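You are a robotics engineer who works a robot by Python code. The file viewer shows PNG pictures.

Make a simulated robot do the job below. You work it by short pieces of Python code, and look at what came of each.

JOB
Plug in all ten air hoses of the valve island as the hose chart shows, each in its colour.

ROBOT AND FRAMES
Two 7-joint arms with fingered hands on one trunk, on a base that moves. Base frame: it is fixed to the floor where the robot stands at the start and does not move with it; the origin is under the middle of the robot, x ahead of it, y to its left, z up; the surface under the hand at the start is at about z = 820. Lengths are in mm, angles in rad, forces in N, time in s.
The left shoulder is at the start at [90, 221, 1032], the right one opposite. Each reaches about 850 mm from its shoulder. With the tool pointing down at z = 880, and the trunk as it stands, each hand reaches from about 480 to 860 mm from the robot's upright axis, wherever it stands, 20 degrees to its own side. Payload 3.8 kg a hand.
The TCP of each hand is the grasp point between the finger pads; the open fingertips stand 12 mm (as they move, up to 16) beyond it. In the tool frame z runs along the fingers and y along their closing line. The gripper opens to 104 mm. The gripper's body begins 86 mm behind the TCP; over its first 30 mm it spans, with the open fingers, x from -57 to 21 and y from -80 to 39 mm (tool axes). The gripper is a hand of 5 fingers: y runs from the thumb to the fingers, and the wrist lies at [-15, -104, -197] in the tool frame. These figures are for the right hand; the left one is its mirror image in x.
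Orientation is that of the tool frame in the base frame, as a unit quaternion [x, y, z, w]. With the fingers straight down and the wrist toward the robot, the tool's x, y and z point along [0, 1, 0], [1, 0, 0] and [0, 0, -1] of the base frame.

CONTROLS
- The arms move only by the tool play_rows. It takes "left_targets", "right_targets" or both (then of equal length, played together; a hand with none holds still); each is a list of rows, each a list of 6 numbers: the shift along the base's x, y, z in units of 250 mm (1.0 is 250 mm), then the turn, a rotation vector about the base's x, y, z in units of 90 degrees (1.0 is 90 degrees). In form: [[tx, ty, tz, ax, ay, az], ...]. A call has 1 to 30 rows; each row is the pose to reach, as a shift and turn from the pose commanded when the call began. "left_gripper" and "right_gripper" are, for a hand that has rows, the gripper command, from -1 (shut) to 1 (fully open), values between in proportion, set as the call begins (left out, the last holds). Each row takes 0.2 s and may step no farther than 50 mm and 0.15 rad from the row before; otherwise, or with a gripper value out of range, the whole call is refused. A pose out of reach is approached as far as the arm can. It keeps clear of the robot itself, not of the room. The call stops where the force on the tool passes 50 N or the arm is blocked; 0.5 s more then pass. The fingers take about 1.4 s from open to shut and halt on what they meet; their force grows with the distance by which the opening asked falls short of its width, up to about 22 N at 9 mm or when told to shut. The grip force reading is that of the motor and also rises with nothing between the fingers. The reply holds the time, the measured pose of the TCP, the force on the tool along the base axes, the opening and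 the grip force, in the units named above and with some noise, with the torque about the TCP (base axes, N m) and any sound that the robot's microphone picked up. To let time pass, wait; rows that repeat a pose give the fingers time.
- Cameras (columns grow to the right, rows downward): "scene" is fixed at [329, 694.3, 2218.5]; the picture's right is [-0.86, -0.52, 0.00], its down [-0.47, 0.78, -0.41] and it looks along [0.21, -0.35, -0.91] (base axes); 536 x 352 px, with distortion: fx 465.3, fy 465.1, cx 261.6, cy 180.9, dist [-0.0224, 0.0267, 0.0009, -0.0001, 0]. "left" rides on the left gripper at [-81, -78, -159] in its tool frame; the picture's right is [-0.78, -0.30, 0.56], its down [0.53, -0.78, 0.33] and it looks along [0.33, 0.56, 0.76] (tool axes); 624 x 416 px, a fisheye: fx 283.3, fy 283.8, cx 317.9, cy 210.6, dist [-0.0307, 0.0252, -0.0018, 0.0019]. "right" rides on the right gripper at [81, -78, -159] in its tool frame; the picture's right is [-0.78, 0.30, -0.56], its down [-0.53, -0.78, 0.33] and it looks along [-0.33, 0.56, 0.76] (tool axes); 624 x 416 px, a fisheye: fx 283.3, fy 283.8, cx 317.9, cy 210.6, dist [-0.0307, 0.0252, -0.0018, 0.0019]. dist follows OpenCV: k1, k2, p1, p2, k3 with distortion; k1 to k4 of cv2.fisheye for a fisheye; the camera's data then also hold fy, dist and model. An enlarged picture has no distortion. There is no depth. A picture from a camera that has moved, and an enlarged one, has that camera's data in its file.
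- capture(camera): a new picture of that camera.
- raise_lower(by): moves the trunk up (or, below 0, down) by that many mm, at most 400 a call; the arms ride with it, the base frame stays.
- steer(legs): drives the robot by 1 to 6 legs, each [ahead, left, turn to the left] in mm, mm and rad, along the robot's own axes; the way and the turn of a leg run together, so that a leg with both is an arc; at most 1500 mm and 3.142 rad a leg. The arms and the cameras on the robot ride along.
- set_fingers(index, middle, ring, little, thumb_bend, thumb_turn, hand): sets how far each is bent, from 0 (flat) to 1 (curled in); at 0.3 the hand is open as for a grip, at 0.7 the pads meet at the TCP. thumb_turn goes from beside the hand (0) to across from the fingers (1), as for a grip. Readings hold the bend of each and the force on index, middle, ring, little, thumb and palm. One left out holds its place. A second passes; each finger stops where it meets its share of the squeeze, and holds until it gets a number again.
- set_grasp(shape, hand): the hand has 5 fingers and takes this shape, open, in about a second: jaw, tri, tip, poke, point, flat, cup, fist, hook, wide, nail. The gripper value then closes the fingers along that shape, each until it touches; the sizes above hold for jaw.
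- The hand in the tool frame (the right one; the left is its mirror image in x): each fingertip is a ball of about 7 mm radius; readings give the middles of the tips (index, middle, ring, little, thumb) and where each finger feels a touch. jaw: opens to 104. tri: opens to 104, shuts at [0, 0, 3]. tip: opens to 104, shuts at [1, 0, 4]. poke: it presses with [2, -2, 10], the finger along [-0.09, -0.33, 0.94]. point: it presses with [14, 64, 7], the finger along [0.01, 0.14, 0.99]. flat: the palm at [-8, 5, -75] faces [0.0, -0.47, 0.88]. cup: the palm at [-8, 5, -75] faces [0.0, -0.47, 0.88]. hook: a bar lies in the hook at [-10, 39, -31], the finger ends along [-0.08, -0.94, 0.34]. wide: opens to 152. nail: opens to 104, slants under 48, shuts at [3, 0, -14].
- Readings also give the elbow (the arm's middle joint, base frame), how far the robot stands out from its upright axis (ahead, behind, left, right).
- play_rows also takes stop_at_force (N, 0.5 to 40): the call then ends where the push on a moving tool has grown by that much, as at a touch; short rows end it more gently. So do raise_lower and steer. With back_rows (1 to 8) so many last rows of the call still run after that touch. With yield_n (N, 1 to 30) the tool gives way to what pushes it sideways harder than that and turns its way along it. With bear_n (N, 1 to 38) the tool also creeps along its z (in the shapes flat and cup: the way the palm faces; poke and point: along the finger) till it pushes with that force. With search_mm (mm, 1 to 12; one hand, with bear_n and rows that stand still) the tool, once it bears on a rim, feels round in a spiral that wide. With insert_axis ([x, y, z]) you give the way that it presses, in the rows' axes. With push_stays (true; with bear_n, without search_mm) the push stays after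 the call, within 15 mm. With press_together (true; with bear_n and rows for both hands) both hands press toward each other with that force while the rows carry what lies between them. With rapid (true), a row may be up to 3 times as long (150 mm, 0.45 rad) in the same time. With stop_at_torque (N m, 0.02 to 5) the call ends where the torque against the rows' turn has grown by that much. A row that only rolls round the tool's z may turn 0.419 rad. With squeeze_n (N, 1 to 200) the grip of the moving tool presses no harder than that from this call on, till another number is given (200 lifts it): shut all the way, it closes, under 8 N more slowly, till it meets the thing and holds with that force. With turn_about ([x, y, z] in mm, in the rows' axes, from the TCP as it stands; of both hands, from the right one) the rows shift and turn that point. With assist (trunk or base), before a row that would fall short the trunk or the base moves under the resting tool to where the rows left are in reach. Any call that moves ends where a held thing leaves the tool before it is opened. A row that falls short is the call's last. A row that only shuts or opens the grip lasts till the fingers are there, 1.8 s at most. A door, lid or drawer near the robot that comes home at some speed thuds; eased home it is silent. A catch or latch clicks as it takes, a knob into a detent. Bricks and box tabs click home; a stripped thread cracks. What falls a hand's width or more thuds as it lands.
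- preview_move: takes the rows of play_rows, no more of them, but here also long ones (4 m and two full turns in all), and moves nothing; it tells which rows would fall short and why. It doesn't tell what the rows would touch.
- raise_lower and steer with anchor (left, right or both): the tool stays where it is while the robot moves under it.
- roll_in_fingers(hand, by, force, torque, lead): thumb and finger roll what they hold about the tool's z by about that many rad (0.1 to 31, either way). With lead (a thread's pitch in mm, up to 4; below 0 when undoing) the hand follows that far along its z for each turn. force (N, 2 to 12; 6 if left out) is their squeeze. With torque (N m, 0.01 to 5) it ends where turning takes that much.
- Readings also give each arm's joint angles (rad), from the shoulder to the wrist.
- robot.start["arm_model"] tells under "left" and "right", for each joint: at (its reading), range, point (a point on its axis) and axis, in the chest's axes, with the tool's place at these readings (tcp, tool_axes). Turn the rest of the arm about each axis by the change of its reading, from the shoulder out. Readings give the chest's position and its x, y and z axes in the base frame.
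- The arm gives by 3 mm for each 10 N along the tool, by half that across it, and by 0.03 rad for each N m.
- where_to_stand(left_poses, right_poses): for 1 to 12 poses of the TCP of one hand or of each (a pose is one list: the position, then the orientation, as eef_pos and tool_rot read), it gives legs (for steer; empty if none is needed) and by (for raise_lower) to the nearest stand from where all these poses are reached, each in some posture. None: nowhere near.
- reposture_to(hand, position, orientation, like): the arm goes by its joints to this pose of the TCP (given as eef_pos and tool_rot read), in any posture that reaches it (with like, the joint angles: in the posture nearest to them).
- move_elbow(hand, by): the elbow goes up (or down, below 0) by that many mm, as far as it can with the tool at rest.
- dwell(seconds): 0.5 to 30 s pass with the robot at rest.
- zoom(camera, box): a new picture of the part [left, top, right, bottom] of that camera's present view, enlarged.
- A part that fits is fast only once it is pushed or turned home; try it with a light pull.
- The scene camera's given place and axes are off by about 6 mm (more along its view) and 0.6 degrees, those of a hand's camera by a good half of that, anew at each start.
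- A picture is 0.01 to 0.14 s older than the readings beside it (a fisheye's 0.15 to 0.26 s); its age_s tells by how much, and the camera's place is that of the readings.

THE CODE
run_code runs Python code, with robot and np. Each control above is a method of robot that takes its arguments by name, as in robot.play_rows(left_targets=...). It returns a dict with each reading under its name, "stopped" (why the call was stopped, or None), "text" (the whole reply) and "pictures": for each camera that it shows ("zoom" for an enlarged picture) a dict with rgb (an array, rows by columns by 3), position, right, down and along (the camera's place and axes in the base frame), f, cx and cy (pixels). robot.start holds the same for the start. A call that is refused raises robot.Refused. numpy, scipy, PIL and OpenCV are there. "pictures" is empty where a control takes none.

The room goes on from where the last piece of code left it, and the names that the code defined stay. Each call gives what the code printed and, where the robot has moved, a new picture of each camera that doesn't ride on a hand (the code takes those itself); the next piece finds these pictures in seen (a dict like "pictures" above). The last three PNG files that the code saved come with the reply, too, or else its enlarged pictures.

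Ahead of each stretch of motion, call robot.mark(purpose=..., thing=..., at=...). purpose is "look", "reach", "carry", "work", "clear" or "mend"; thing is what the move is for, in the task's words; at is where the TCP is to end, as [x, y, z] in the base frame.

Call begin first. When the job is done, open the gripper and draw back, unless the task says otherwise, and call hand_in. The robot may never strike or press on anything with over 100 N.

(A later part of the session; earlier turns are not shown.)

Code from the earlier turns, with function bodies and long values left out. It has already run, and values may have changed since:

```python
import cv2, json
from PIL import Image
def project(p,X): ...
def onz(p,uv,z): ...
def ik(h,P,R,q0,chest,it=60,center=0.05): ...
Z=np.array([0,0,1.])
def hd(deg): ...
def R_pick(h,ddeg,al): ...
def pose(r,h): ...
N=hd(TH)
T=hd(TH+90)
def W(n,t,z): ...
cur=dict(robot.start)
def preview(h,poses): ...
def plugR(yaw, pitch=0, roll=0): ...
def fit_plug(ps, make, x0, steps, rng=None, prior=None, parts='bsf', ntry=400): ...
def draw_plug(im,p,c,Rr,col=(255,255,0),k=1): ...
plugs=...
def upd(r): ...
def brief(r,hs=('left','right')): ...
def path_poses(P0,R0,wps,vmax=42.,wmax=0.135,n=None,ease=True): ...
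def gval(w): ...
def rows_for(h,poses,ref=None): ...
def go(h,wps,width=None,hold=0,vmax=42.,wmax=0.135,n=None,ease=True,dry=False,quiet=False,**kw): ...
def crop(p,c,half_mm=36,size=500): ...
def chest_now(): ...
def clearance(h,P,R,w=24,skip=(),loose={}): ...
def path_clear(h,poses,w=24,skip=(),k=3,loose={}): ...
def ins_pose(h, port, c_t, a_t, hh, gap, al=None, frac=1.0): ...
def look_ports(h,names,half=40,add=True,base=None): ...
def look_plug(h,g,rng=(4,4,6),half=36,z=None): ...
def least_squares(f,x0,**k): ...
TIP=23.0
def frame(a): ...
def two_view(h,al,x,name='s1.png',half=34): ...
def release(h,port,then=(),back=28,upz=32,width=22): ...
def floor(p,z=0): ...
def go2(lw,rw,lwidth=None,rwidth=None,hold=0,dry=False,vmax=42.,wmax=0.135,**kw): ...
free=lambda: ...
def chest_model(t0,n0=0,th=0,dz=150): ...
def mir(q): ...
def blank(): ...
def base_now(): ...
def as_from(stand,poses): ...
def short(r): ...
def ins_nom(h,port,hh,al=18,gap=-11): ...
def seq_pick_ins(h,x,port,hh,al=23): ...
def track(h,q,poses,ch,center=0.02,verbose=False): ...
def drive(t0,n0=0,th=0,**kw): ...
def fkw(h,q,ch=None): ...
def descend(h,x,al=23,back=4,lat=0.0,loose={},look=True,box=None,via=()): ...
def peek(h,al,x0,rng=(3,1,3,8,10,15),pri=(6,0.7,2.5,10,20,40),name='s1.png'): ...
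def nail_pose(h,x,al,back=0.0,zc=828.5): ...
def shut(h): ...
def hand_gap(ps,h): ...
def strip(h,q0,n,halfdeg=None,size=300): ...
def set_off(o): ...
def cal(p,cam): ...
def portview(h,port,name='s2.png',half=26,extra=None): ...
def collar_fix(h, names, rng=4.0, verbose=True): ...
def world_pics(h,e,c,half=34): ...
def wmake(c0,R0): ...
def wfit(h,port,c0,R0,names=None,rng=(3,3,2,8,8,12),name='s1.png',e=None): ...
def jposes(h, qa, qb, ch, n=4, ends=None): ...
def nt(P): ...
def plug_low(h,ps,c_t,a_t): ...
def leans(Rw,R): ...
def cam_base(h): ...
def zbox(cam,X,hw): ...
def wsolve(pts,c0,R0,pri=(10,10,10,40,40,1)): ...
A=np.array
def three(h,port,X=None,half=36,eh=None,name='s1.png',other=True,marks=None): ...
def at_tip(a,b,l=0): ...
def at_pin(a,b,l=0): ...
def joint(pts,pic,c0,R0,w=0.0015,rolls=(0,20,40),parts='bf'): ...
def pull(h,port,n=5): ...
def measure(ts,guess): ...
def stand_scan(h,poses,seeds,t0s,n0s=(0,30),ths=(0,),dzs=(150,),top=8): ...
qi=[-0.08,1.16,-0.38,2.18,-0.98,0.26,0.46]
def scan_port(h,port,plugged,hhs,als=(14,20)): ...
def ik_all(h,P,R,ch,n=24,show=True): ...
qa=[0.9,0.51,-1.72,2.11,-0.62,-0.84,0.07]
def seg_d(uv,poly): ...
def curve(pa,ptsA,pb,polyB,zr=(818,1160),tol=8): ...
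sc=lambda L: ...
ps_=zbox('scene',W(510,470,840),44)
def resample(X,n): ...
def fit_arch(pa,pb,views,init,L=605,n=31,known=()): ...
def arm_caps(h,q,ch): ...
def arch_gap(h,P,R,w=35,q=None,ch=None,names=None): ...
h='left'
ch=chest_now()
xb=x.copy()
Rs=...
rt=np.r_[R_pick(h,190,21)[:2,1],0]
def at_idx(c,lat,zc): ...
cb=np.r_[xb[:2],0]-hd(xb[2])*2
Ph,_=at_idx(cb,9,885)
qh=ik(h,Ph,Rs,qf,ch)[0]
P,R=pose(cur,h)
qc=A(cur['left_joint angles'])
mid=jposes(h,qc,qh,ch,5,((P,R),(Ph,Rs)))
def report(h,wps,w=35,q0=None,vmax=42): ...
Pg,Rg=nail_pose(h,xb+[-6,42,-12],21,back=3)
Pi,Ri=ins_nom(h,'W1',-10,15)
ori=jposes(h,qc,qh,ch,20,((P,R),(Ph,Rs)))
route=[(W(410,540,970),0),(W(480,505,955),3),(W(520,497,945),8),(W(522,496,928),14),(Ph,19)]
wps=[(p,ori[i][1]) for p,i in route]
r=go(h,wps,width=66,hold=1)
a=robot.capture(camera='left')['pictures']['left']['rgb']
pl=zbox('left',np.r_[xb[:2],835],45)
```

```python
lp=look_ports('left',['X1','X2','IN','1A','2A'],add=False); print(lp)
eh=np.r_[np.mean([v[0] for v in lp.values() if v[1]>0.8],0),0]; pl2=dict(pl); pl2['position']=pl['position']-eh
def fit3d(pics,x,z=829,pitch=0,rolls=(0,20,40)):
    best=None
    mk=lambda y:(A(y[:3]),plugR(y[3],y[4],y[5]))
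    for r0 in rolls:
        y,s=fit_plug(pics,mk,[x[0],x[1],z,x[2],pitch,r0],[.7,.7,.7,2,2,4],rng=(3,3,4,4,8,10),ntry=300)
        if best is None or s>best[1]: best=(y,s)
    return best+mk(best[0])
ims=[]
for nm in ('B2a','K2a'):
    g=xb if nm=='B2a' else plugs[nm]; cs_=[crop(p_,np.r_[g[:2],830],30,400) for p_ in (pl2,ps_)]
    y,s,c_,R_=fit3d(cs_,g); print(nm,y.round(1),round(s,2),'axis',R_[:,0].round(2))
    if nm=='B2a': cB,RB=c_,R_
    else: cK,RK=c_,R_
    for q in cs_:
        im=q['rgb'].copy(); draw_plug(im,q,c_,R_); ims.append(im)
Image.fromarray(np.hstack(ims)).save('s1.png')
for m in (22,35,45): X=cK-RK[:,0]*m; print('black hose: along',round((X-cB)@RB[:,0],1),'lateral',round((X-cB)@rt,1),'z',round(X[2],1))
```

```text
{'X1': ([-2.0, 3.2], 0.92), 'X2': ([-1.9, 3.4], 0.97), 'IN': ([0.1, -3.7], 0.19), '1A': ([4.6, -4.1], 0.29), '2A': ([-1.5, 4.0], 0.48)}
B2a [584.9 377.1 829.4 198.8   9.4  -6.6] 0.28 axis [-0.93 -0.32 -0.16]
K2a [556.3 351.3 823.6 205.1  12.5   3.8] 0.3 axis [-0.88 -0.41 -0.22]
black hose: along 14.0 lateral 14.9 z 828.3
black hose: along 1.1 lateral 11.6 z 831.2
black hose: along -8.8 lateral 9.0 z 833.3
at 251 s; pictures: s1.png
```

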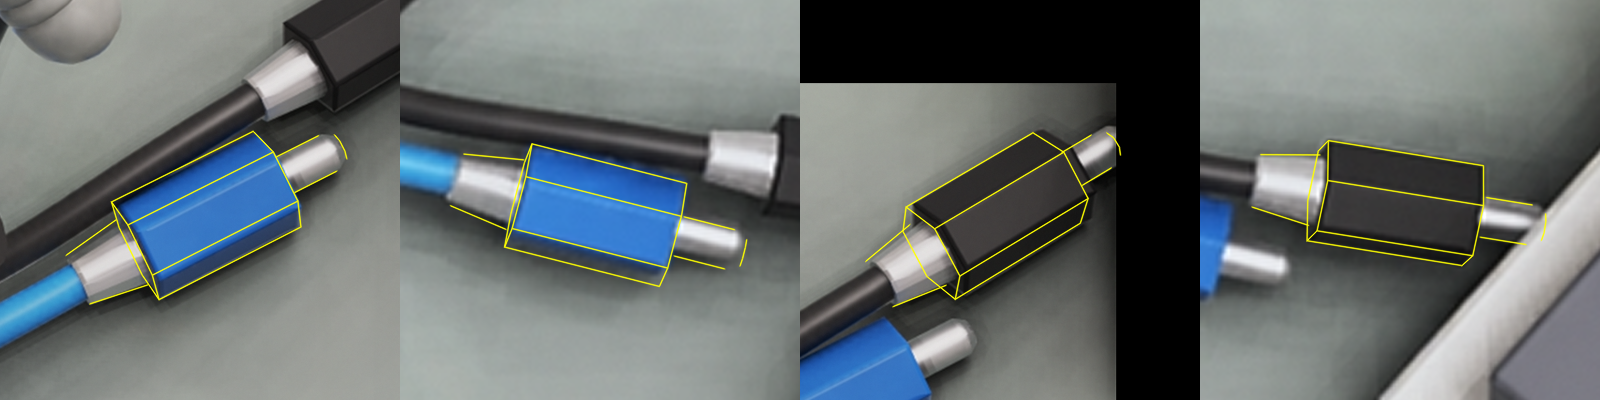

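```python
idx_t=A([0.1,39.5,0.6]); cb=cB+RB[:,0]*4+eh
wps=[at_idx(cb,9.5,856),at_idx(cb,9.5,842)]
wp2=[at_idx(cb,8,836),at_idx(cb,3,832),at_idx(cb,-4,830),at_idx(cb,-28,829.5)]
print(path_clear(h,wps+wp2,w=80,k=4))
robot.mark(purpose='work',thing='slide the blue hose plug clear of the black hose',at=[float(v) for v in wp2[-1][0]])
ps=path_poses(*pose(cur,h),wps,vmax=16,ease=False); ps+=path_poses(*ps[-1],wp2,vmax=6)
r=upd(robot.play_rows(left_targets=rows_for(h,ps+[ps[-1]]),stop_at_force=5)); brief(r,[h])
def hlook(h,X,hw=50,name='s1.png'):
    a=robot.capture(camera=h)['pictures'][h]['rgb']; p=zbox(h,X,hw)
    Image.fromarray(np.hstack([a,cv2.resize(p['rgb'],(416,416),interpolation=cv2.INTER_AREA)])).save(name); return p
pl=hlook(h,np.r_[cb[:2],828]-rt*30)
```

```text
[(16.6, 'table', 'idx', 5), (16.7, 'X', 'thumb', 5), (21.9, 'W', 'thumb', 5), (30.9, 'cX2', 'thumb', 4)]
t 253.5 stopped stopped in row 6 (left hand): the force on the tool changed by as much as was asked; the commanded pose now lies on the row's line, as far along as the tool got
  left pos [576.0, 408.4, 843.0] F [0.6, -0.1, 1.0] w 65.7 ff [0.8, 0.0, 0.0, 0.0, 0.0, 0.1] q [1.3, 0.6, -1.52, 1.29, 1.96, -1.05, -0.63]
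  > left_touch: [[2.6, 39.9, 6.2], -, -, -, -]
  > left joints allow a turn about the tool's z of: [0.873, -2.967]
  > stopped in row 6 (left hand): the force on the tool changed by as much as was asked; the commanded pose now lies on the row's line, as far along as the tool got
at 255 s; pictures: scene, s1.png
```

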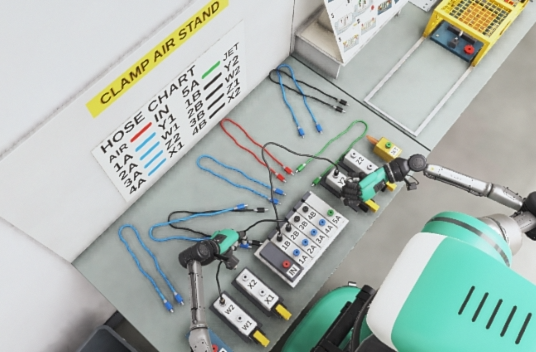

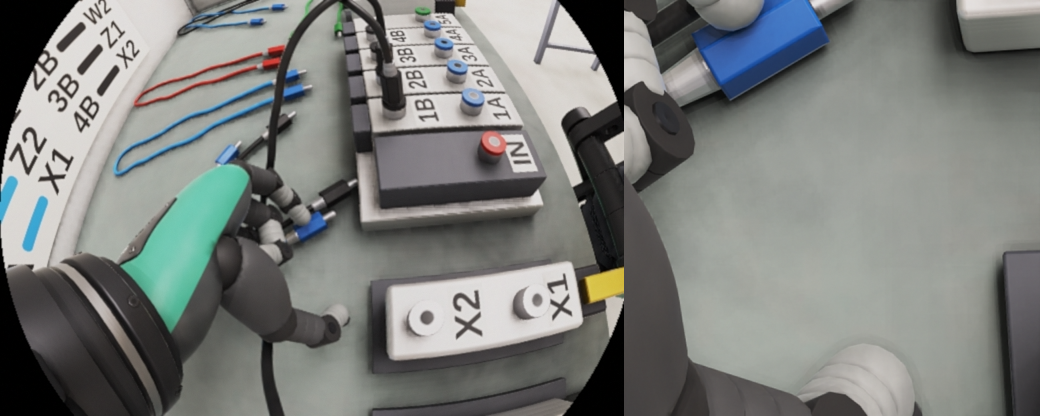

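```python
P,R=pose(cur,h); X=P+R@idx_t; p=zbox(h,X-[0,0,8],30); cq=crop(p,X-[0,0,8],28,560)
mk=lambda y:(A(y[:3]),plugR(y[3],y[4],y[5]))
y,s=fit_plug([cq],mk,[*(cB+eh)[:2],827.5,199,5,-6],[.7,.7,.3,2,2,4],rng=(4,4,.5,4,5,15),prior=lambda y:0.02*(y[2]-827.3)**2,ntry=500); c_,R_=mk(y)
print(y.round(1),s,'ball lateral',(X-c_)@rt,'along',(X-c_)@R_[:,0],'z',X[2]-c_[2])
im=cq['rgb'].copy(); draw_plug(im,cq,c_,R_); u,w=project(cq,X); cv2.circle(im,(int(u),int(w)),70,(0,255,0),1); Image.fromarray(im).save('s1.png')
```

```text
[5.799e+02 3.763e+02 8.270e+02 1.984e+02 3.100e+00 8.000e-01] 0.46552605869934505 ball lateral 6.981827060747013 along -1.2442459059282207 z 12.08273110470202
at 256 s; pictures: s1.png
```

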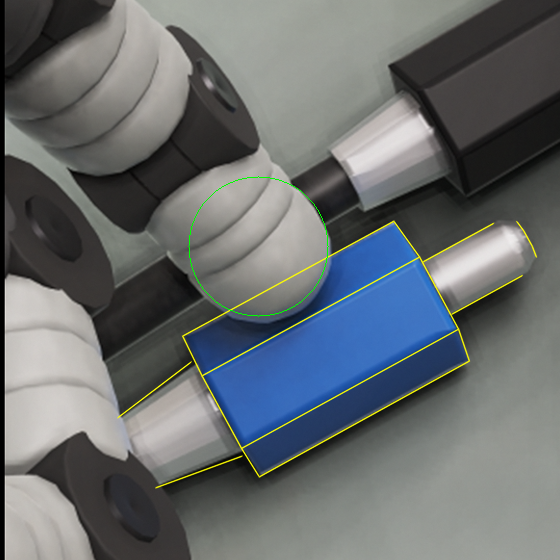

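```python
cb=c_+R_[:,0]*(-0.5)
wp2=[at_idx(cb,10.5,838),at_idx(cb,12,835),at_idx(cb,9,833.5),at_idx(cb,3,831.5),at_idx(cb,-5,830),at_idx(cb,-28,829.7)]
r=go(h,wp2,vmax=5,hold=1,stop_at_force=6)
pl=hlook(h,np.r_[cb[:2],828]-rt*25)
```

```text
t 258.8 stopped None
  left pos [567.4, 443.8, 835.2] F [0.7, 0.0, 0.8] w 65.8 ff [0.2, 0.1, 0.1, 0.0, 0.0, 0.1] q [1.26, 0.7, -1.5, 1.36, 1.95, -1.06, -0.66]
  > left joints allow a turn about the tool's z of: [1.047, -3.316]
at 259 s; pictures: scene, s1.png
```

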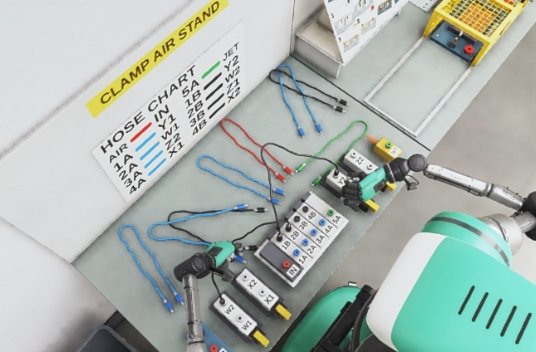

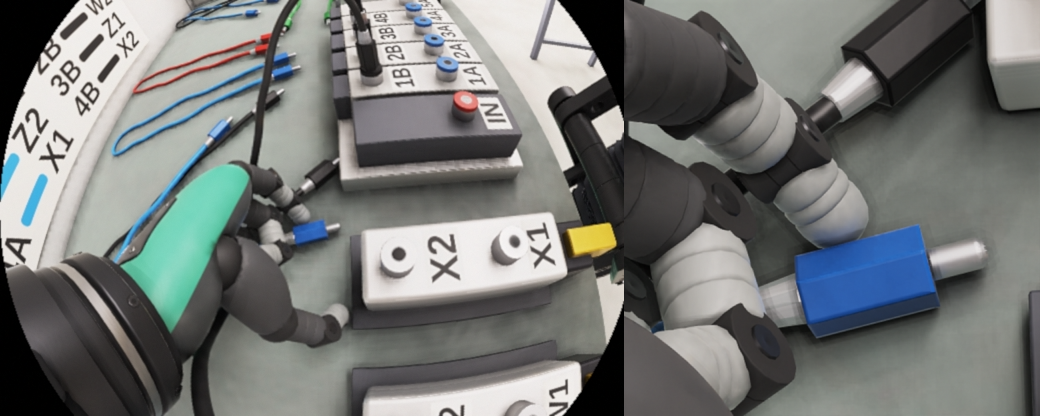

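```python
def tfit(p,g,rng=(6,6,1,12,6,30),z=827.0,half=28):
    cq=crop(p,A([g[0],g[1],z]),half,420); mk=lambda y:(A(y[:3]),plugR(y[3],y[4],y[5]))
    y,s=fit_plug([cq],mk,[g[0],g[1],z,g[2],2,0],[.7,.7,.3,2,2,4],rng=rng,prior=lambda y:0.02*(y[2]-z)**2+0.0001*y[4]**2,ntry=1200); c_,R_=mk(y)
    im=cq['rgb'].copy(); draw_plug(im,cq,c_,R_); print(y.round(1),'score %.2f'%s); return y,c_,R_,im
k=624/416
gB=onz(pl,A([243,281])*k,827); gK=onz(pl,A([283,50])*k,827); print(gB,gK)
yB,cB,RB,i1=tfit(pl,(gB[0],gB[1],178)); pk=zbox(h,gK,35); yK,cK,RK,i2=tfit(pk,(gK[0],gK[1],205))
Image.fromarray(np.hstack([i1,i2])).save('s1.png')
rtB=np.cross(Z,hd(yB[3]))
for m in (22,35,45,60): X=cK-RK[:,0]*m; print('black hose: along',round((X-cB)@RB[:,0],1),'lateral',round((X-cB)@rtB,1))
```

```text
[570.09214113 419.07677455 827.        ] [554.42089524 371.29713829 827.        ]
[570.2 419.  826.6 183.6   5.3   3.4] score 0.42
[554.  369.6 827.1 218.6  12.5  -1. ] score 0.38
black hose: along 1.1 lateral 35.9
black hose: along -9.5 lateral 28.7
black hose: along -17.6 lateral 23.1
black hose: along -29.9 lateral 14.7
at 259 s; pictures: s1.png
```

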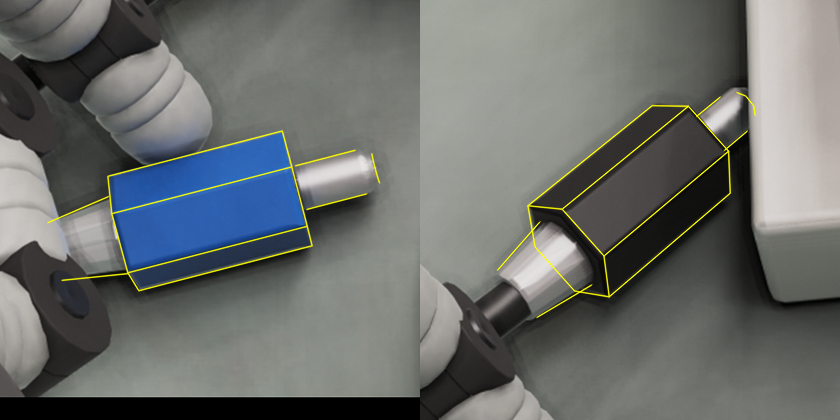

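```python
P,R=pose(cur,h); dv=-rtB*16+N*2
r=go(h,[(P+dv,R)],vmax=8,quiet=True)
xg=A([yB[0]+dv[0]*0.8,yB[1]+dv[1],179.]); Pg,Rg=nail_pose(h,xg,21,back=3); P,R=pose(cur,h)
print(clearance(h,Pg,Rg,w=35,skip=('table',))[:3])
robot.mark(purpose='reach',thing='blue hose plug',at=[float(v) for v in Pg])
ps=[(P+rtB*6+[0,0,5],R)]+path_poses(P+rtB*6+[0,0,5],R,[(Pg+[0,0,22],Rg)],n=3)
r=upd(robot.play_rows(left_targets=rows_for(h,ps+[ps[-1]]),left_gripper=gval(22))); brief(r,[h])
pl=hlook(h,np.r_[xg[:2],828]+rtB*12)
```

```text
[(26.7, 'islbase', 'idx'), (30.4, 'X', 'thumb'), (38.1, 'cX2', 'thumb')]
t 261.5 stopped None
  left pos [568.6, 433.9, 836.3] F [0.4, -0.3, 0.4] w 24.8 ff [0.0, 0.1, 0.0, 0.1, 0.0, 0.0] q [1.24, 0.61, -1.46, 1.22, 2.05, -1.17, -0.92]
  > left joints allow a turn about the tool's z of: [0.698, -3.491]
at 262 s; pictures: scene, s1.png
```

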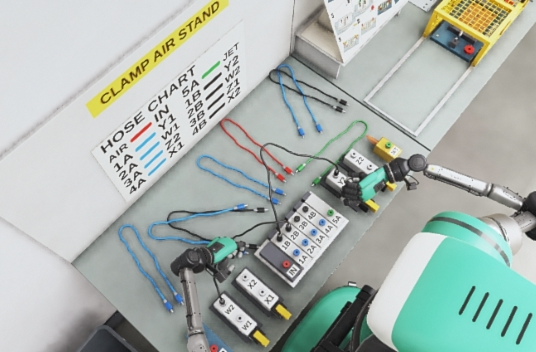

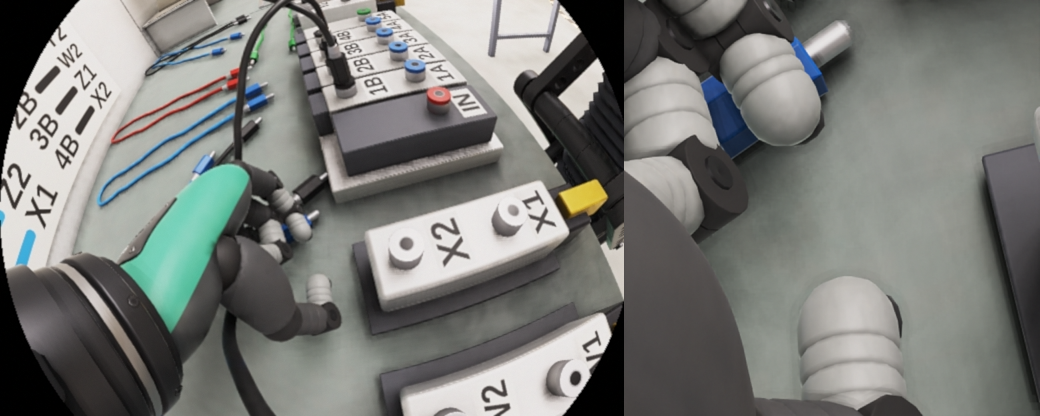

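```python
gB=onz(pl,A([145,100])*k,827); p2=zbox(h,gB+[0,-12,0],42)
gK=A([556,358,827.]); print(gB)
yB,cB,RB,i1=tfit(p2,(gB[0],gB[1],194)); yK,cK,RK,i2=tfit(p2,(gK[0],gK[1],210),rng=(10,10,1,14,6,30))
Image.fromarray(np.hstack([cv2.resize(p2['rgb'],(420,420),interpolation=cv2.INTER_AREA),i1,i2])).save('s1.png')
rtB=np.cross(Z,hd(yB[3]))
for m in (22,35,45,60): X=cK-RK[:,0]*m; print('black hose: along',round((X-cB)@RB[:,0],1),'lateral',round((X-cB)@rtB,1))
ps_=zbox('scene',W(510,470,840),60); Image.fromarray(ps_['rgb']).save('s2.png')
```

```text
[575.1122953  397.88242798 827.        ]
[576.2 392.2 827.  187.1   6.1  12.5] score 0.16
[557.5 365.9 827.2 209.3  11.1  -3.8] score 0.27
black hose: along 1.3 lateral 15.6
black hose: along -10.7 lateral 10.8
black hose: along -19.9 lateral 7.1
black hose: along -33.8 lateral 1.5
at 262 s; pictures: s1.png, s2.png
```

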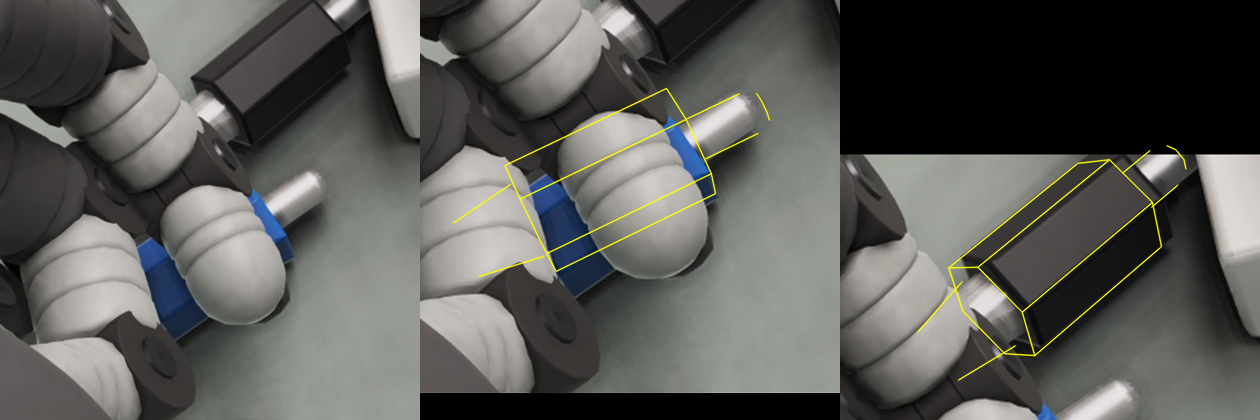

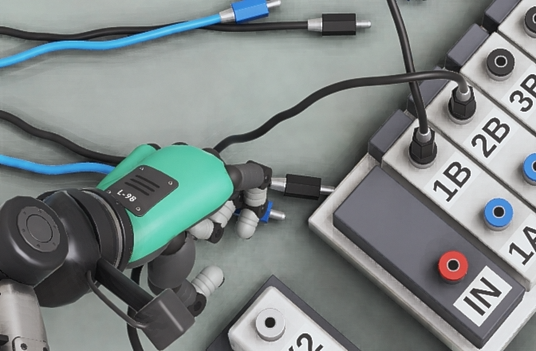

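```python
P,R=pose(cur,h); Rs=R_pick(h,185,21); rt=np.r_[Rs[:2,1],0]
cb=A([575.5,395.5,827.]); tipmap={}
robot.mark(purpose='mend',thing='blue hose plug, to slide it clear of the black hose',at=[float(v) for v in at_idx(cb,11,850)[0]])
Pe=at_idx(cb,11,856)[0]
for wd,s,dz in ((48,0.35,8),(54,0.7,8),(60,1.0,0)):
    r=go(h,[(P+(Pe-P)*s+[0,0,dz],Rs)],width=wd,n=2,quiet=True); tipmap[wd]=A(r['left_fingertips']); print(r['time'],wd,r['left_gripper_width'],r['left_fingertips'][0],r['left_fingertips'][4],r['left_bend'])
pl=hlook(h,cb+rt*10,hw=42)
```

```text
262.5 48 48.7 [-1.6, 31.8, -13.8] [0.4, -31.2, -13.8] [0.6, 0.93, 0.95, 0.96, 0.39, 1.0]
263.3 54 53.6 [-0.2, 33.6, -9.8] [-0.8, -34.9, -11.7] [0.55, 0.93, 0.95, 0.96, 0.38, 1.0]
264.1 60 59.9 [-0.3, 38.1, -5.1] [-1.1, -37.7, -7.0] [0.5, 0.93, 0.95, 0.96, 0.38, 1.0]
at 264 s; pictures: scene, s1.png
```

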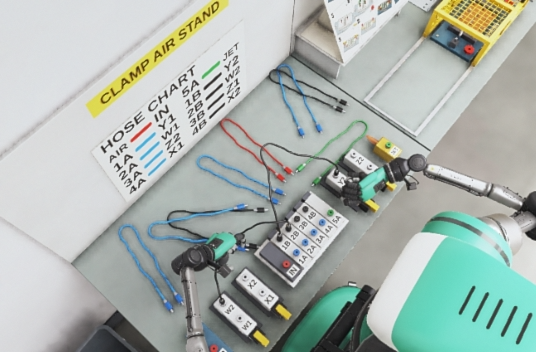

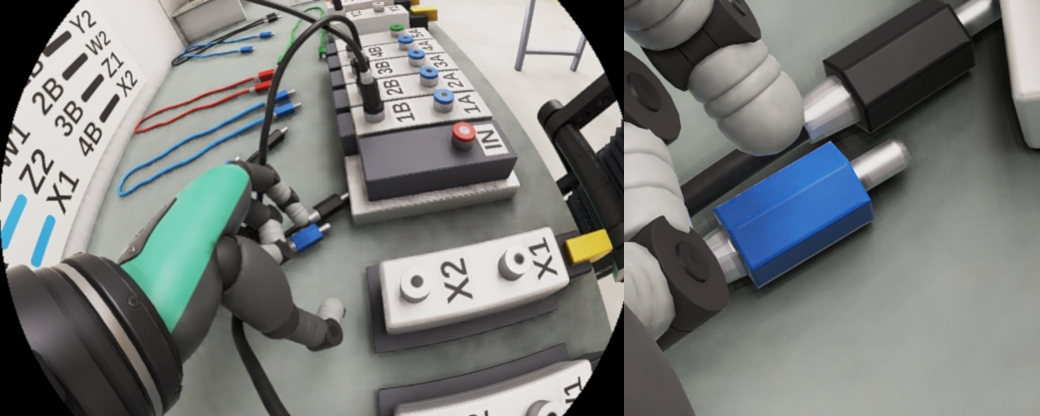

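```python
lp=look_ports('left',['X1','X2'],add=False); eh=np.r_[np.mean([v[0] for v in lp.values()],0),0]; print(lp)
ps_=zbox('scene',cb,44); pl2=dict(pl); pl2['position']=pl['position']-eh
ims=[]
for nm,g in (('B2a',onz(pl2,A([170,213])*k,829)),('K2a',onz(pl2,A([277,66])*k,828))):
    cs_=[crop(p_,np.r_[g[:2],830],30,400) for p_ in (pl2,ps_)]
    y,s,c_,R_=fit3d(cs_,[g[0],g[1],198 if nm=='B2a' else 207],pitch=8); print(nm,y.round(1),round(s,2))
    if nm=='B2a': cB,RB=c_+eh,R_
    else: cK,RK=c_+eh,R_
    for q in cs_:
        im=q['rgb'].copy(); draw_plug(im,q,c_,R_); ims.append(im)
Image.fromarray(np.hstack(ims)).save('s1.png')
for m in (22,35,45): X=cK-RK[:,0]*m; print('black hose: along',round((X-cB)@RB[:,0],1),'lateral',round((X-cB)@np.cross(Z,RB[:,0]),1),'z',round(X[2],1))
P,R=pose(cur,h); X=P+R@tipmap[60][0]; print('ball',X-cB)
```

```text
{'X1': ([0.5, 3.1], 0.97), 'X2': ([-0.1, 3.1], 0.96)}
B2a [582.3 383.5 825.  198.1   5.9  64.3] 0.31
K2a [558.  360.9 825.8 201.8   7.3   3.2] 0.31
black hose: along 8.0 lateral 12.4 z 828.6
black hose: along -5.0 lateral 11.6 z 830.2
black hose: along -15.0 lateral 10.9 z 831.5
ball [-5.16141224 -0.97792509 37.77186314]
at 264 s; pictures: s1.png
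```

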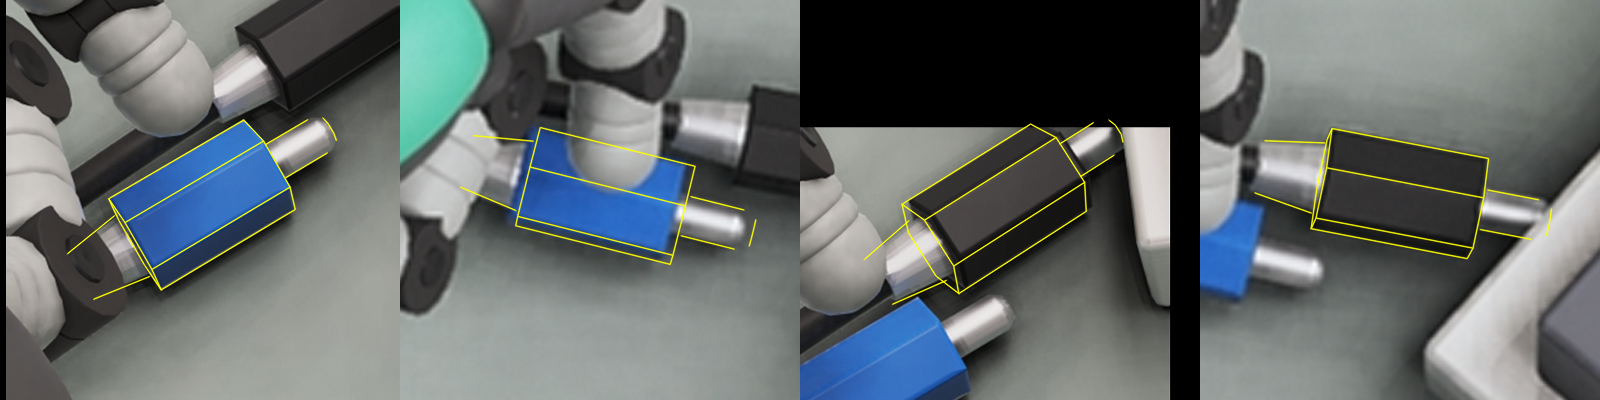

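```python
yB,cB,RB,i1=tfit(pl,(*onz(pl,A([170,213])*k,828)[:2],198),z=828)
cb=cB-RB[:,0]*1; rt0=np.cross(Z,hd(yB[3])); push=-(T*0.99+N*-0.12)   # toward the right; the push goes the other way
def at_ball(X,tt): return (X-Rs@A(tt),Rs)
b0=np.r_[cb[:2],0]; T66=A([0.1,39.8,0.4])
w1=[at_ball(b0+rt0*12+Z*850,T66),at_ball(b0+rt0*12+Z*842,T66)]
w2=[at_ball(b0+rt0*12+Z*835.5,T66),at_ball(b0+rt0*9+Z*833.7,T66),at_ball(b0+rt0*3+Z*831.7,T66),at_ball(b0-rt0*5+Z*830.3,T66),at_ball(b0-rt0*5-push*28+Z*830,T66)]
robot.mark(purpose='work',thing='slide the blue hose plug clear of the black hose',at=[float(v) for v in w2[-1][0]])
r=go(h,w1,width=66,vmax=12,ease=False,quiet=True)
r=go(h,w2,vmax=6,stop_at_force=7)
if not r['stopped']:
    for wd,tt,s in ((60,(-0.3,37.5,-5),33),(54,(-0.6,34,-9.6),37),(48,(-1.4,31.5,-13.5),40)):
        r=go(h,[at_ball(b0-rt0*5-push*s+Z*830.5,tt)],width=wd,n=1,quiet=True); print(wd,r['left_eef_pos'],r['left_ft_force'],r['left_finger forces'])
Xb=b0-rt0*5-push*40+Z*830.5; pl=hlook(h,Xb-rt*5,hw=45)
```

```text
[582.2 388.3 827.9 198.1   5.9   7.4] score 0.47
t 266.3 stopped stopped in row 4 (left hand): the force on the tool changed by as much as was asked; the commanded pose now lies on the row's line, as far along as the tool got
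  left pos [584.9, 417.1, 840.4] F [0.4, -0.6, 3.0] w 65.3 ff [2.9, 0.0, 0.0, 0.1, 0.1, 0.0] q [1.25, 0.58, -1.46, 1.18, 2.05, -1.11, -0.85]
  > left_touch: [[2.0, 39.9, 5.4], -, -, -, -]
  > left joints allow a turn about the tool's z of: [0.698, -3.142]
  > stopped in row 4 (left hand): the force on the tool changed by as much as was asked; the commanded pose now lies on the row's line, as far along as the tool got
at 266 s; pictures: scene, s1.png
```

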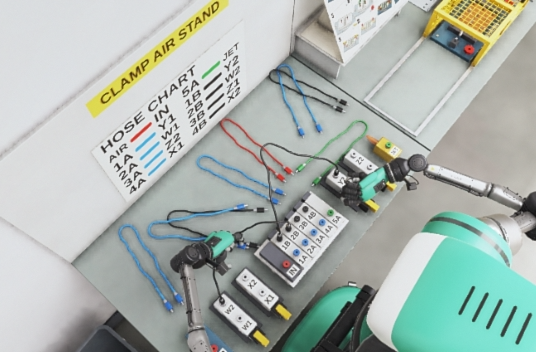

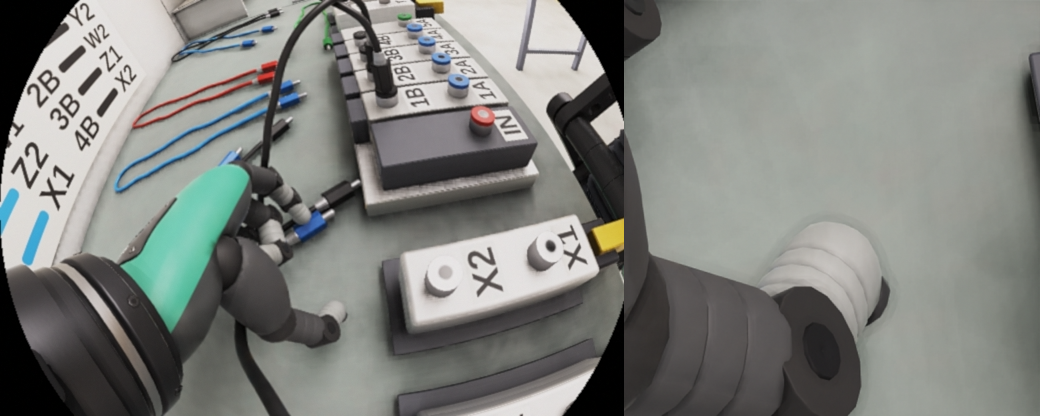

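```python
P,R=pose(cur,h); X=P+R@T66; p=zbox(h,X-[0,0,8],30)
y,c_,R_,im=tfit(p,(*cB[:2],198),z=827,rng=(4,4,.5,4,5,15))
print('ball lateral',(X-c_)@np.cross(Z,hd(y[3])),'along',(X-c_)@R_[:,0],'z',X[2]-c_[2])
ps_=zbox('scene',X,44); Image.fromarray(np.hstack([im,crop(ps_,X,28,420)['rgb']])).save('s1.png')
```

```text
[ 5.855e+02  3.813e+02  8.268e+02  1.981e+02  8.000e-01 -5.600e+00] score 0.50
ball lateral 4.568338459188286 along -1.608358125023075 z 13.455765665852141
at 266 s; pictures: s1.png
```

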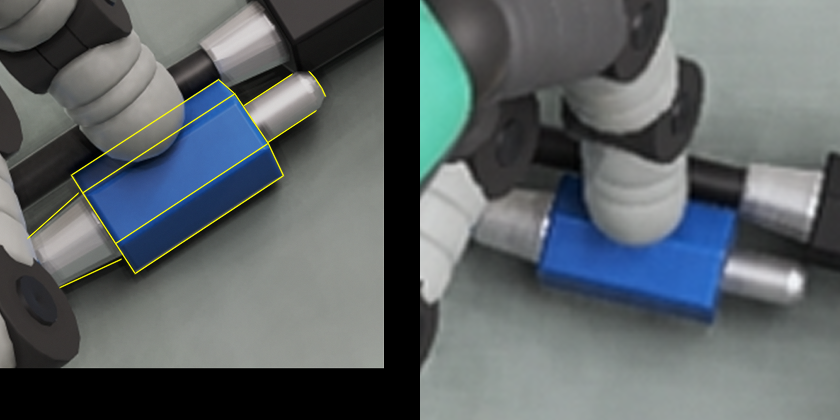

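```python
b0=np.r_[(c_-R_[:,0]*1)[:2],0]
w2=[at_ball(b0+rt0*8+Z*841.5,T66),at_ball(b0+rt0*12.5+Z*839,T66),at_ball(b0+rt0*13.5+Z*835,T66),at_ball(b0+rt0*9.5+Z*833.5,T66),at_ball(b0+rt0*3+Z*831.5,T66),at_ball(b0-rt0*5+Z*830.3,T66),at_ball(b0-rt0*5-push*32+Z*830,T66)]
r=go(h,w2,vmax=5,stop_at_force=7)
if not r['stopped']:
    for wd,tt,s in ((60,(-0.3,37.5,-5),37),(54,(-0.6,34,-9.6),41),(48,(-1.4,31.5,-13.5),44)):
        r=go(h,[at_ball(b0-rt0*5-push*s+Z*830.5,tt)],width=wd,n=1,quiet=True); print(wd,r['left_eef_pos'],r['left_ft_force'],r['left_finger forces'])
P,R=pose(cur,h); Xb=P+R@A(cur['left_fingertips'][0]); pl=hlook(h,Xb+rt*4,hw=45)
```

```text
t 269.6 stopped None
  left pos [584.0, 458.3, 828.5] F [0.8, -0.9, 0.9] w 65.6 ff [0.3, 0.1, 0.0, 0.1, 0.4, 0.0] q [1.21, 0.66, -1.44, 1.21, 2.05, -1.14, -0.91]
  > left_touch: [-, -, -, -, [4.0, -42.3, 8.4]]
  > left joints allow a turn about the tool's z of: [0.698, -3.316]
60 [582.0, 459.9, 825.6] [1.6, -0.7, -0.2] [0.2, 0.0, 0.0, 0.1, 0.1, 0.0]
54 [579.4, 460.4, 821.2] [0.5, -0.3, 0.9] [0.1, 0.0, 0.1, 0.0, 0.0, 0.0]
48 [582.3, 462.6, 817.8] [0.0, -1.9, 1.2] [0.3, 0.0, 0.0, 0.0, 0.0, 0.0]
at 273 s; pictures: scene, s1.png
```

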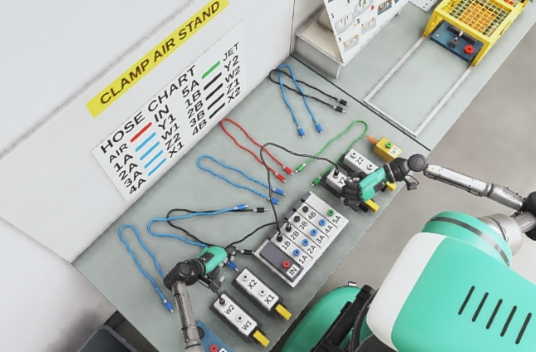

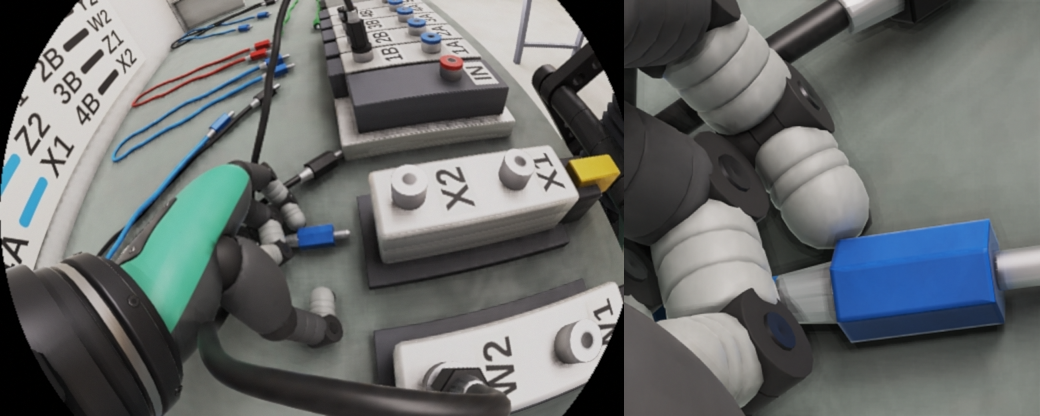

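```python
g=onz(pl,A([293,283])*k,827); p=zbox(h,g,36)
y,c_,R_,im=tfit(p,(g[0],g[1],168),z=827.3,rng=(4,4,.5,8,6,30))
P,R=pose(cur,h); Xb=P+R@A(cur['left_fingertips'][0]); print('ball lateral',(Xb-c_)@np.cross(Z,hd(y[3])),'along',(Xb-c_)@R_[:,0],'z',Xb[2]-c_[2])
gK=onz(pl,A([310,-25])*k,827); pk=zbox(h,gK,36); yK,cK,RK,i2=tfit(pk,(gK[0],gK[1],205),rng=(10,10,1,14,6,30))
for m in (22,35,45,60): X=cK-RK[:,0]*m; print('black hose: along',round((X-c_)@R_[:,0],1),'lateral',round((X-c_)@np.cross(Z,hd(y[3])),1))
Pg,Rg=nail_pose(h,A([y[0],y[1],y[3]]),21,back=3); print(Pg,clearance(h,Pg,Rg,w=48,skip=('table',))[:3])
Image.fromarray(np.hstack([im,i2])).save('s1.png')
```

```text
[5.775e+02 4.502e+02 8.274e+02 1.706e+02 3.600e+00 6.000e-01] score 0.41
ball lateral 11.96609511624151 along -13.41327045278359 z 2.299175581055806
[559.8 388.2 826.9 205.6   8.8   2.9] score 0.36
black hose: along -10.7 lateral 51.6
black hose: along -21.4 lateral 44.2
black hose: along -29.5 lateral 38.5
black hose: along -41.8 lateral 30.0
[576.96594226 449.29885693 814.24634792] [(29.7, 'islbase', 'idx'), (38.1, 'X', 'thumb'), (47.2, 'hW2', 'cam')]
at 273 s; pictures: s1.png
```

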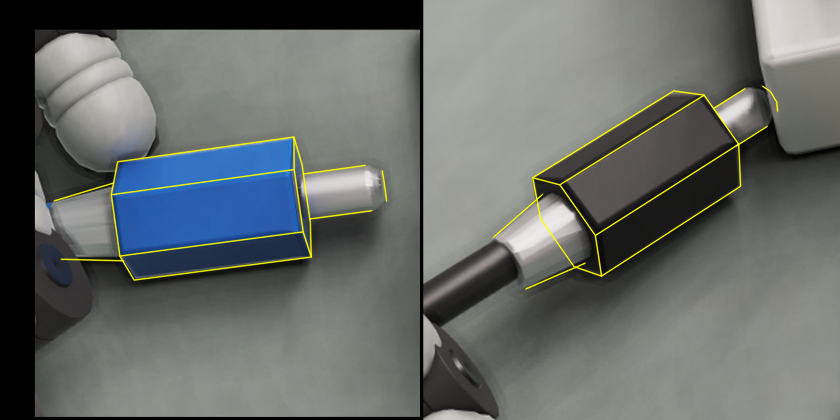

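```python
Rg=R_pick(h,172,21); dg=hd(172); rg=np.cross(Z,dg)
tt=A([-1.8,22.5,-13]); Xn=np.r_[(Xb+dg*12+rg*6)[:2],0]; Pn=Xn-Rg@tt; Pn[2]=816.6
robot.mark(purpose='reach',thing='blue hose plug',at=[float(v) for v in Pn])
r=go(h,[(Pn,Rg)],width=30,n=3,hold=1); print(r['left_fingertips'][0],r['left_fingertips'][4])
P,R=pose(cur,h); Xb=P+R@A(cur['left_fingertips'][0]); pl=hlook(h,P+R@[-3,0,-13],hw=40)
```

```text
t 274.0 stopped None
  left pos [575.2, 454.1, 817.3] F [0.2, -0.1, 1.1] w 30.8 ff [0.3, 0.1, 0.0, 0.0, 0.0, 0.0] q [1.21, 0.55, -1.43, 1.07, 2.04, -1.3, -1.1]
  > left_touch: [[0.8, 14.8, -13.3], -, -, -, -]
  > left joints allow a turn about the tool's z of: [0.524, -3.491]
[-2.5, 19.5, -15.2] [-2.3, -21.6, -15.3]
at 275 s; pictures: scene, s1.png
```

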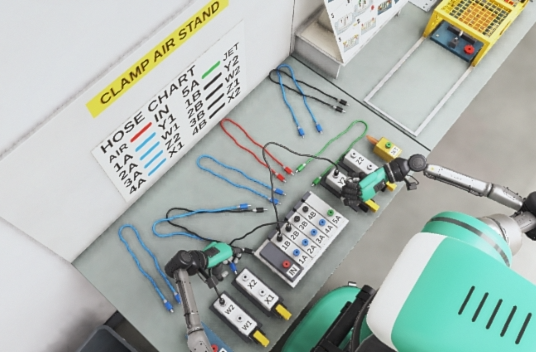

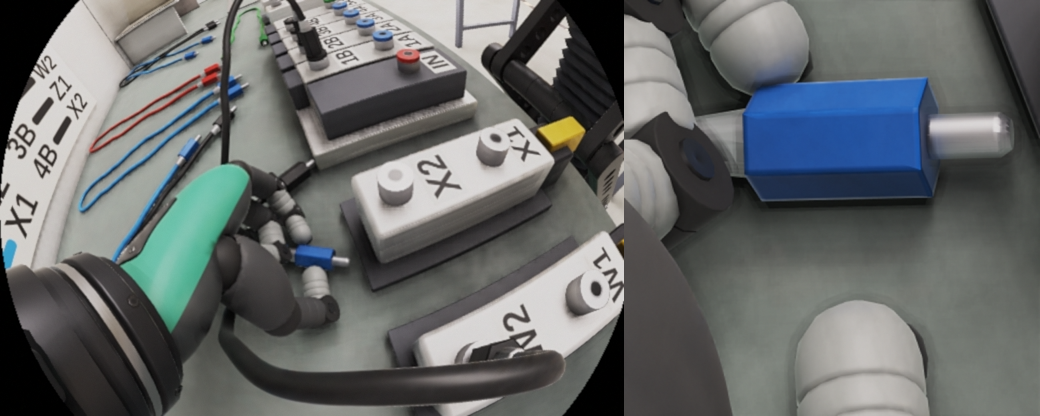

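```python
g=onz(pl,A([215,142])*k,827)
y,c_,R_,im=tfit(pl,(g[0],g[1],158),z=827.2,rng=(4,4,.5,8,6,30))
for nm,i in (('index',0),('thumb',4)):
    X=P+R@A(cur['left_fingertips'][i]); print(nm,'lateral',round((X-c_)@np.cross(Z,hd(y[3])),1),'along',round((X-c_)@R_[:,0],1),'z',round(X[2]-c_[2],1))
print('stem tip',nt(c_+TIP*R_[:,0]),'in tool',(R.T@(c_-P)).round(1)); Image.fromarray(im).save('s1.png')
```

```text
[ 5.710e+02  4.470e+02  8.270e+02  1.504e+02  4.000e-01 -6.800e+00] score 0.44
index lateral 8.7 along -10.3 z 5.4
thumb lateral -29.5 along 4.8 z 5.3
stem tip [466, 545, 827] in tool [-6.5  7.6 -7.9]
at 275 s; pictures: s1.png
```

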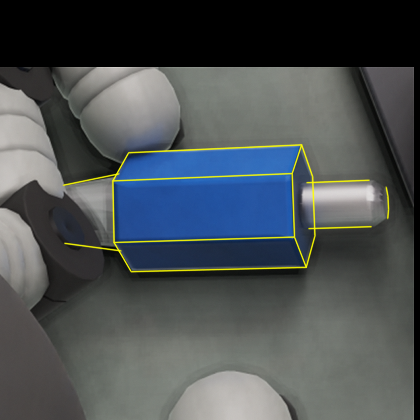

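```python
Rg=R_pick(h,158,21); dg=hd(158); rg=np.cross(Z,dg)
Xb=P+R@A([-2.2,21.5,-14]); tt=A([-2.2,18,-14]); Xn=Xb+hd(165)*11+rg*4; Pn=Xn-Rg@tt; Pn[2]=815.2
print(clearance(h,Pn,Rg,w=36,skip=('table',))[:3])
r=go(h,[(Pn,Rg)],width=23,n=3,hold=1,stop_at_force=5); P,R=pose(cur,h)
pl=hlook(h,P+R@[-3,0,-13],hw=40); g=P+R@[-6,3,-12]
y,c_,R_,im=tfit(pl,(g[0],g[1],152),z=827.0,rng=(6,6,.5,12,6,30))
for nm,i in (('index',0),('thumb',4)):
    X=P+R@A(cur['left_fingertips'][i]); print(nm,'lateral',round((X-c_)@np.cross(Z,hd(y[3])),1),'along',round((X-c_)@R_[:,0],1),'z',round(X[2]-c_[2],1))
print('stem tip',nt(c_+TIP*R_[:,0])); Image.fromarray(im).save('s2.png')
```

```text
[(18.1, 'islbase', 'idx'), (25.3, 'X', 'idx'), (32.5, 'isl', 'idx')]
t 276.8 stopped stopped in row 4 (left hand): the force on the tool changed by as much as was asked; the commanded pose now lies on the row's line, as far along as the tool got
  left pos [568.2, 449.8, 815.9] F [-0.4, -0.1, 0.7] w 14.4 ff [0.9, 0.1, 0.0, 0.0, 0.6, 0.0] q [1.24, 0.43, -1.47, 0.92, 2.03, -1.45, -1.3]
  > left_touch: [[-2.0, 7.9, -13.6], -, -, -, [-4.8, -7.7, -10.4]]
  > left joints allow a turn about the tool's z of: [0.349, -3.665]
  > stopped in row 4 (left hand): the force on the tool changed by as much as was asked; the commanded pose now lies on the row's line, as far along as the tool got
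[569.8 450.6 826.8 150.5   3.1 -14.8] score 0.36
index lateral 15.3 along -3.3 z 3.2
thumb lateral -12.6 along -1.3 z 4.9
stem tip [464, 548, 826]
at 278 s; pictures: scene, s1.png, s2.png
```

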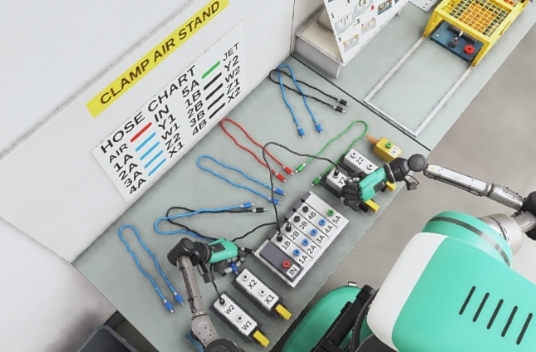

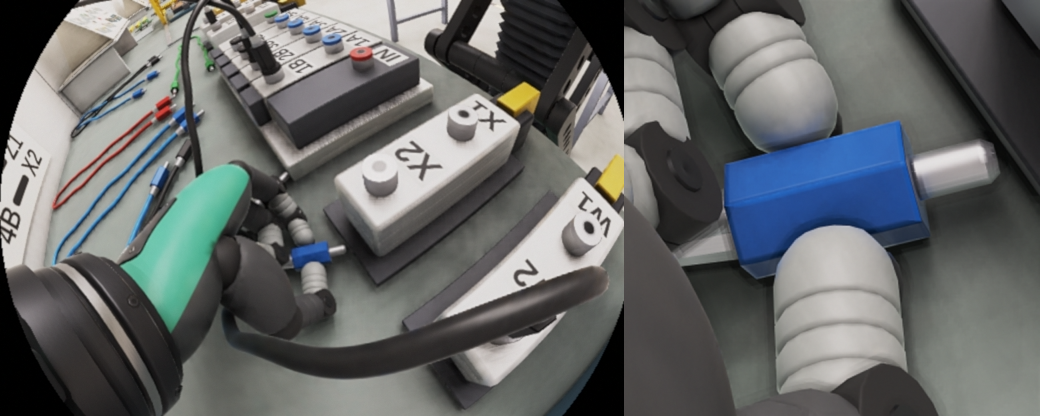

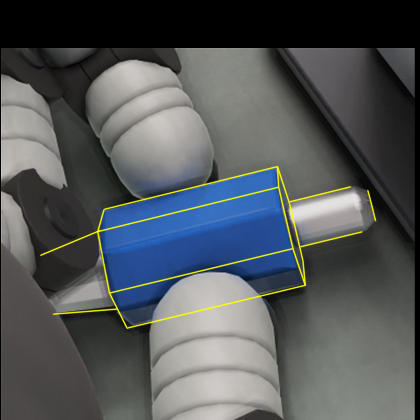

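```python
shut(h); P,R=pose(cur,h)
robot.mark(purpose='carry',thing='blue hose plug to W1',at=[float(v) for v in ins_nom(h,'W1',-10,15,gap=10)[0]])
r=go(h,[(P+N*3+[0,0,10],R),(P+N*14-T*12+[0,0,36],R)],vmax=14,hold=1); print(r['left_fingertips'])
c_t,a_t,xi=peek(h,21,x0=(2,0,0,0,0,0),rng=(3,1,3,10,10,30))
```

```text
shut: t 278.8 w 11.1 motor 10.5 [8.0, 0.0, 0.0, 0.1, 7.6, 0.0] [[-2.8, 6.4, -10.7], None, None, None, [-5.8, -8.6, -9.6]] F [-0.8, -1.1, 0.9] [568.3, 449.9, 816.4]
t 280.5 stopped None
  left pos [580.8, 435.7, 852.3] F [-0.9, 0.4, -0.4] w 8.4 ff [15.3, 0.1, 0.0, 0.0, 16.0, 0.0] q [1.3, 0.4, -1.44, 0.91, 2.03, -1.5, -1.25]
  > left_touch: [[-1.0, 6.8, -10.6], -, -, -, [-1.8, -7.5, -9.9]]
  > left joints allow a turn about the tool's z of: [0.349, -3.665]
[[-3.6, 11.0, -13.2], [9.3, -1.7, -58.5], [25.2, -4.3, -65.1], [36.7, -6.3, -70.8], [-3.6, -11.9, -14.6]]
in hand [  2.3   0.2  -2.3   4.8  -1.6 -18.9] score 0.25 centre [-4.5 -0.5 -9.5] axis [-0.94   0.084  0.331] alpha 19.3
at 281 s; pictures: scene, s1.png
```

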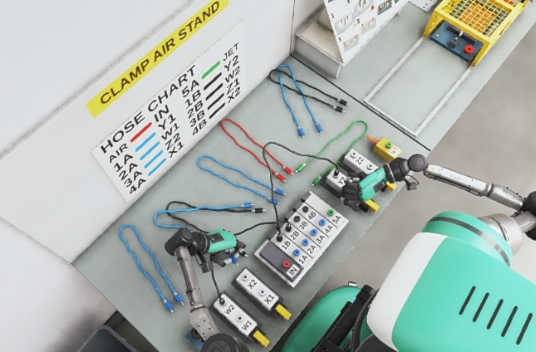

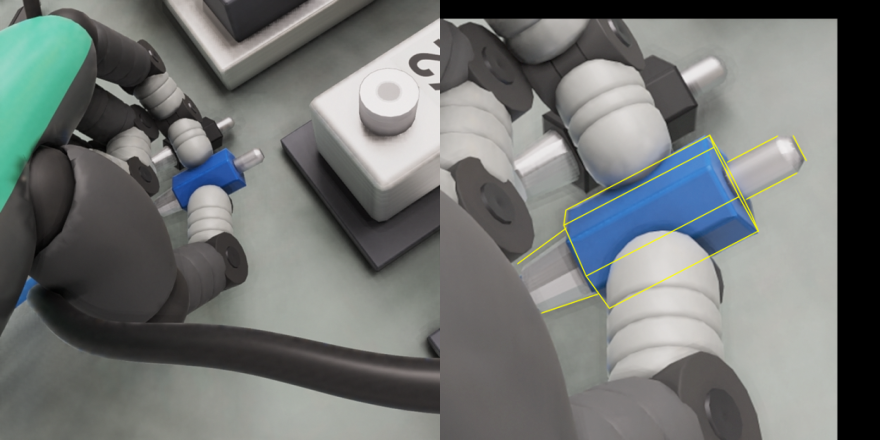

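```python
h='left'; ch=chest_now(); P,R=pose(cur,h); qc=A(cur['left_joint angles'])
Pi,Ri=ins_pose(h,'W1',c_t,A([-np.cos(.25),0,np.sin(.25)]),-10,12)
for sd in (qi,qa): 
    qj,e_,m,pts_=ik(h,Pi,Ri,sd,ch); print(qj.round(2),round(e_),round(m,2),nt(pts_[3]))
qj=ik(h,Pi,Ri,qa,ch)[0]
ori=jposes(h,qc,qj,ch,20,((P,R),(Pi,Ri)))
route=[(W(510,505,905),1),(W(505,505,940),6),(W(470,520,950),12),(W(410,570,948),17),(Pi+[0,0,14],19),(Pi,19)]
wps=[(p,ori[i][1]) for p,i in route]
report(h,wps,w=24); blank()
```

```text
[-0.76  0.67  0.28  2.33 -1.17  0.57  0.32] 0 0.18 [-105, 842, 1033]
[ 0.64  1.67 -1.47  2.33 -2.09 -0.49  1.61] 0 0.18 [46, 949, 1205]
arches [(-6, 'K1', 'thumb', [515, 540, 881], 0), (24, 'K3', 'palm', [440, 391, 991], 13)]
fixed [(14.9, 'Xarm', 'cam', 20), (21.6, 'Warm', 'cam', 22), (29.2, 'cW1', 'thumb', 26)] other hand 155 q end [ 1.49  1.71 -2.28  2.33 -2.26 -0.41  1.73]
27 rows: every row is in reach
at 281 s; pictures: scene, b.png
```

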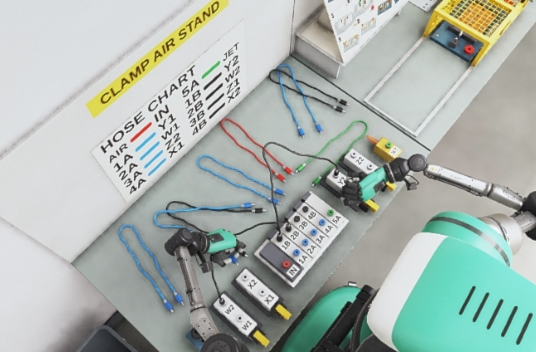

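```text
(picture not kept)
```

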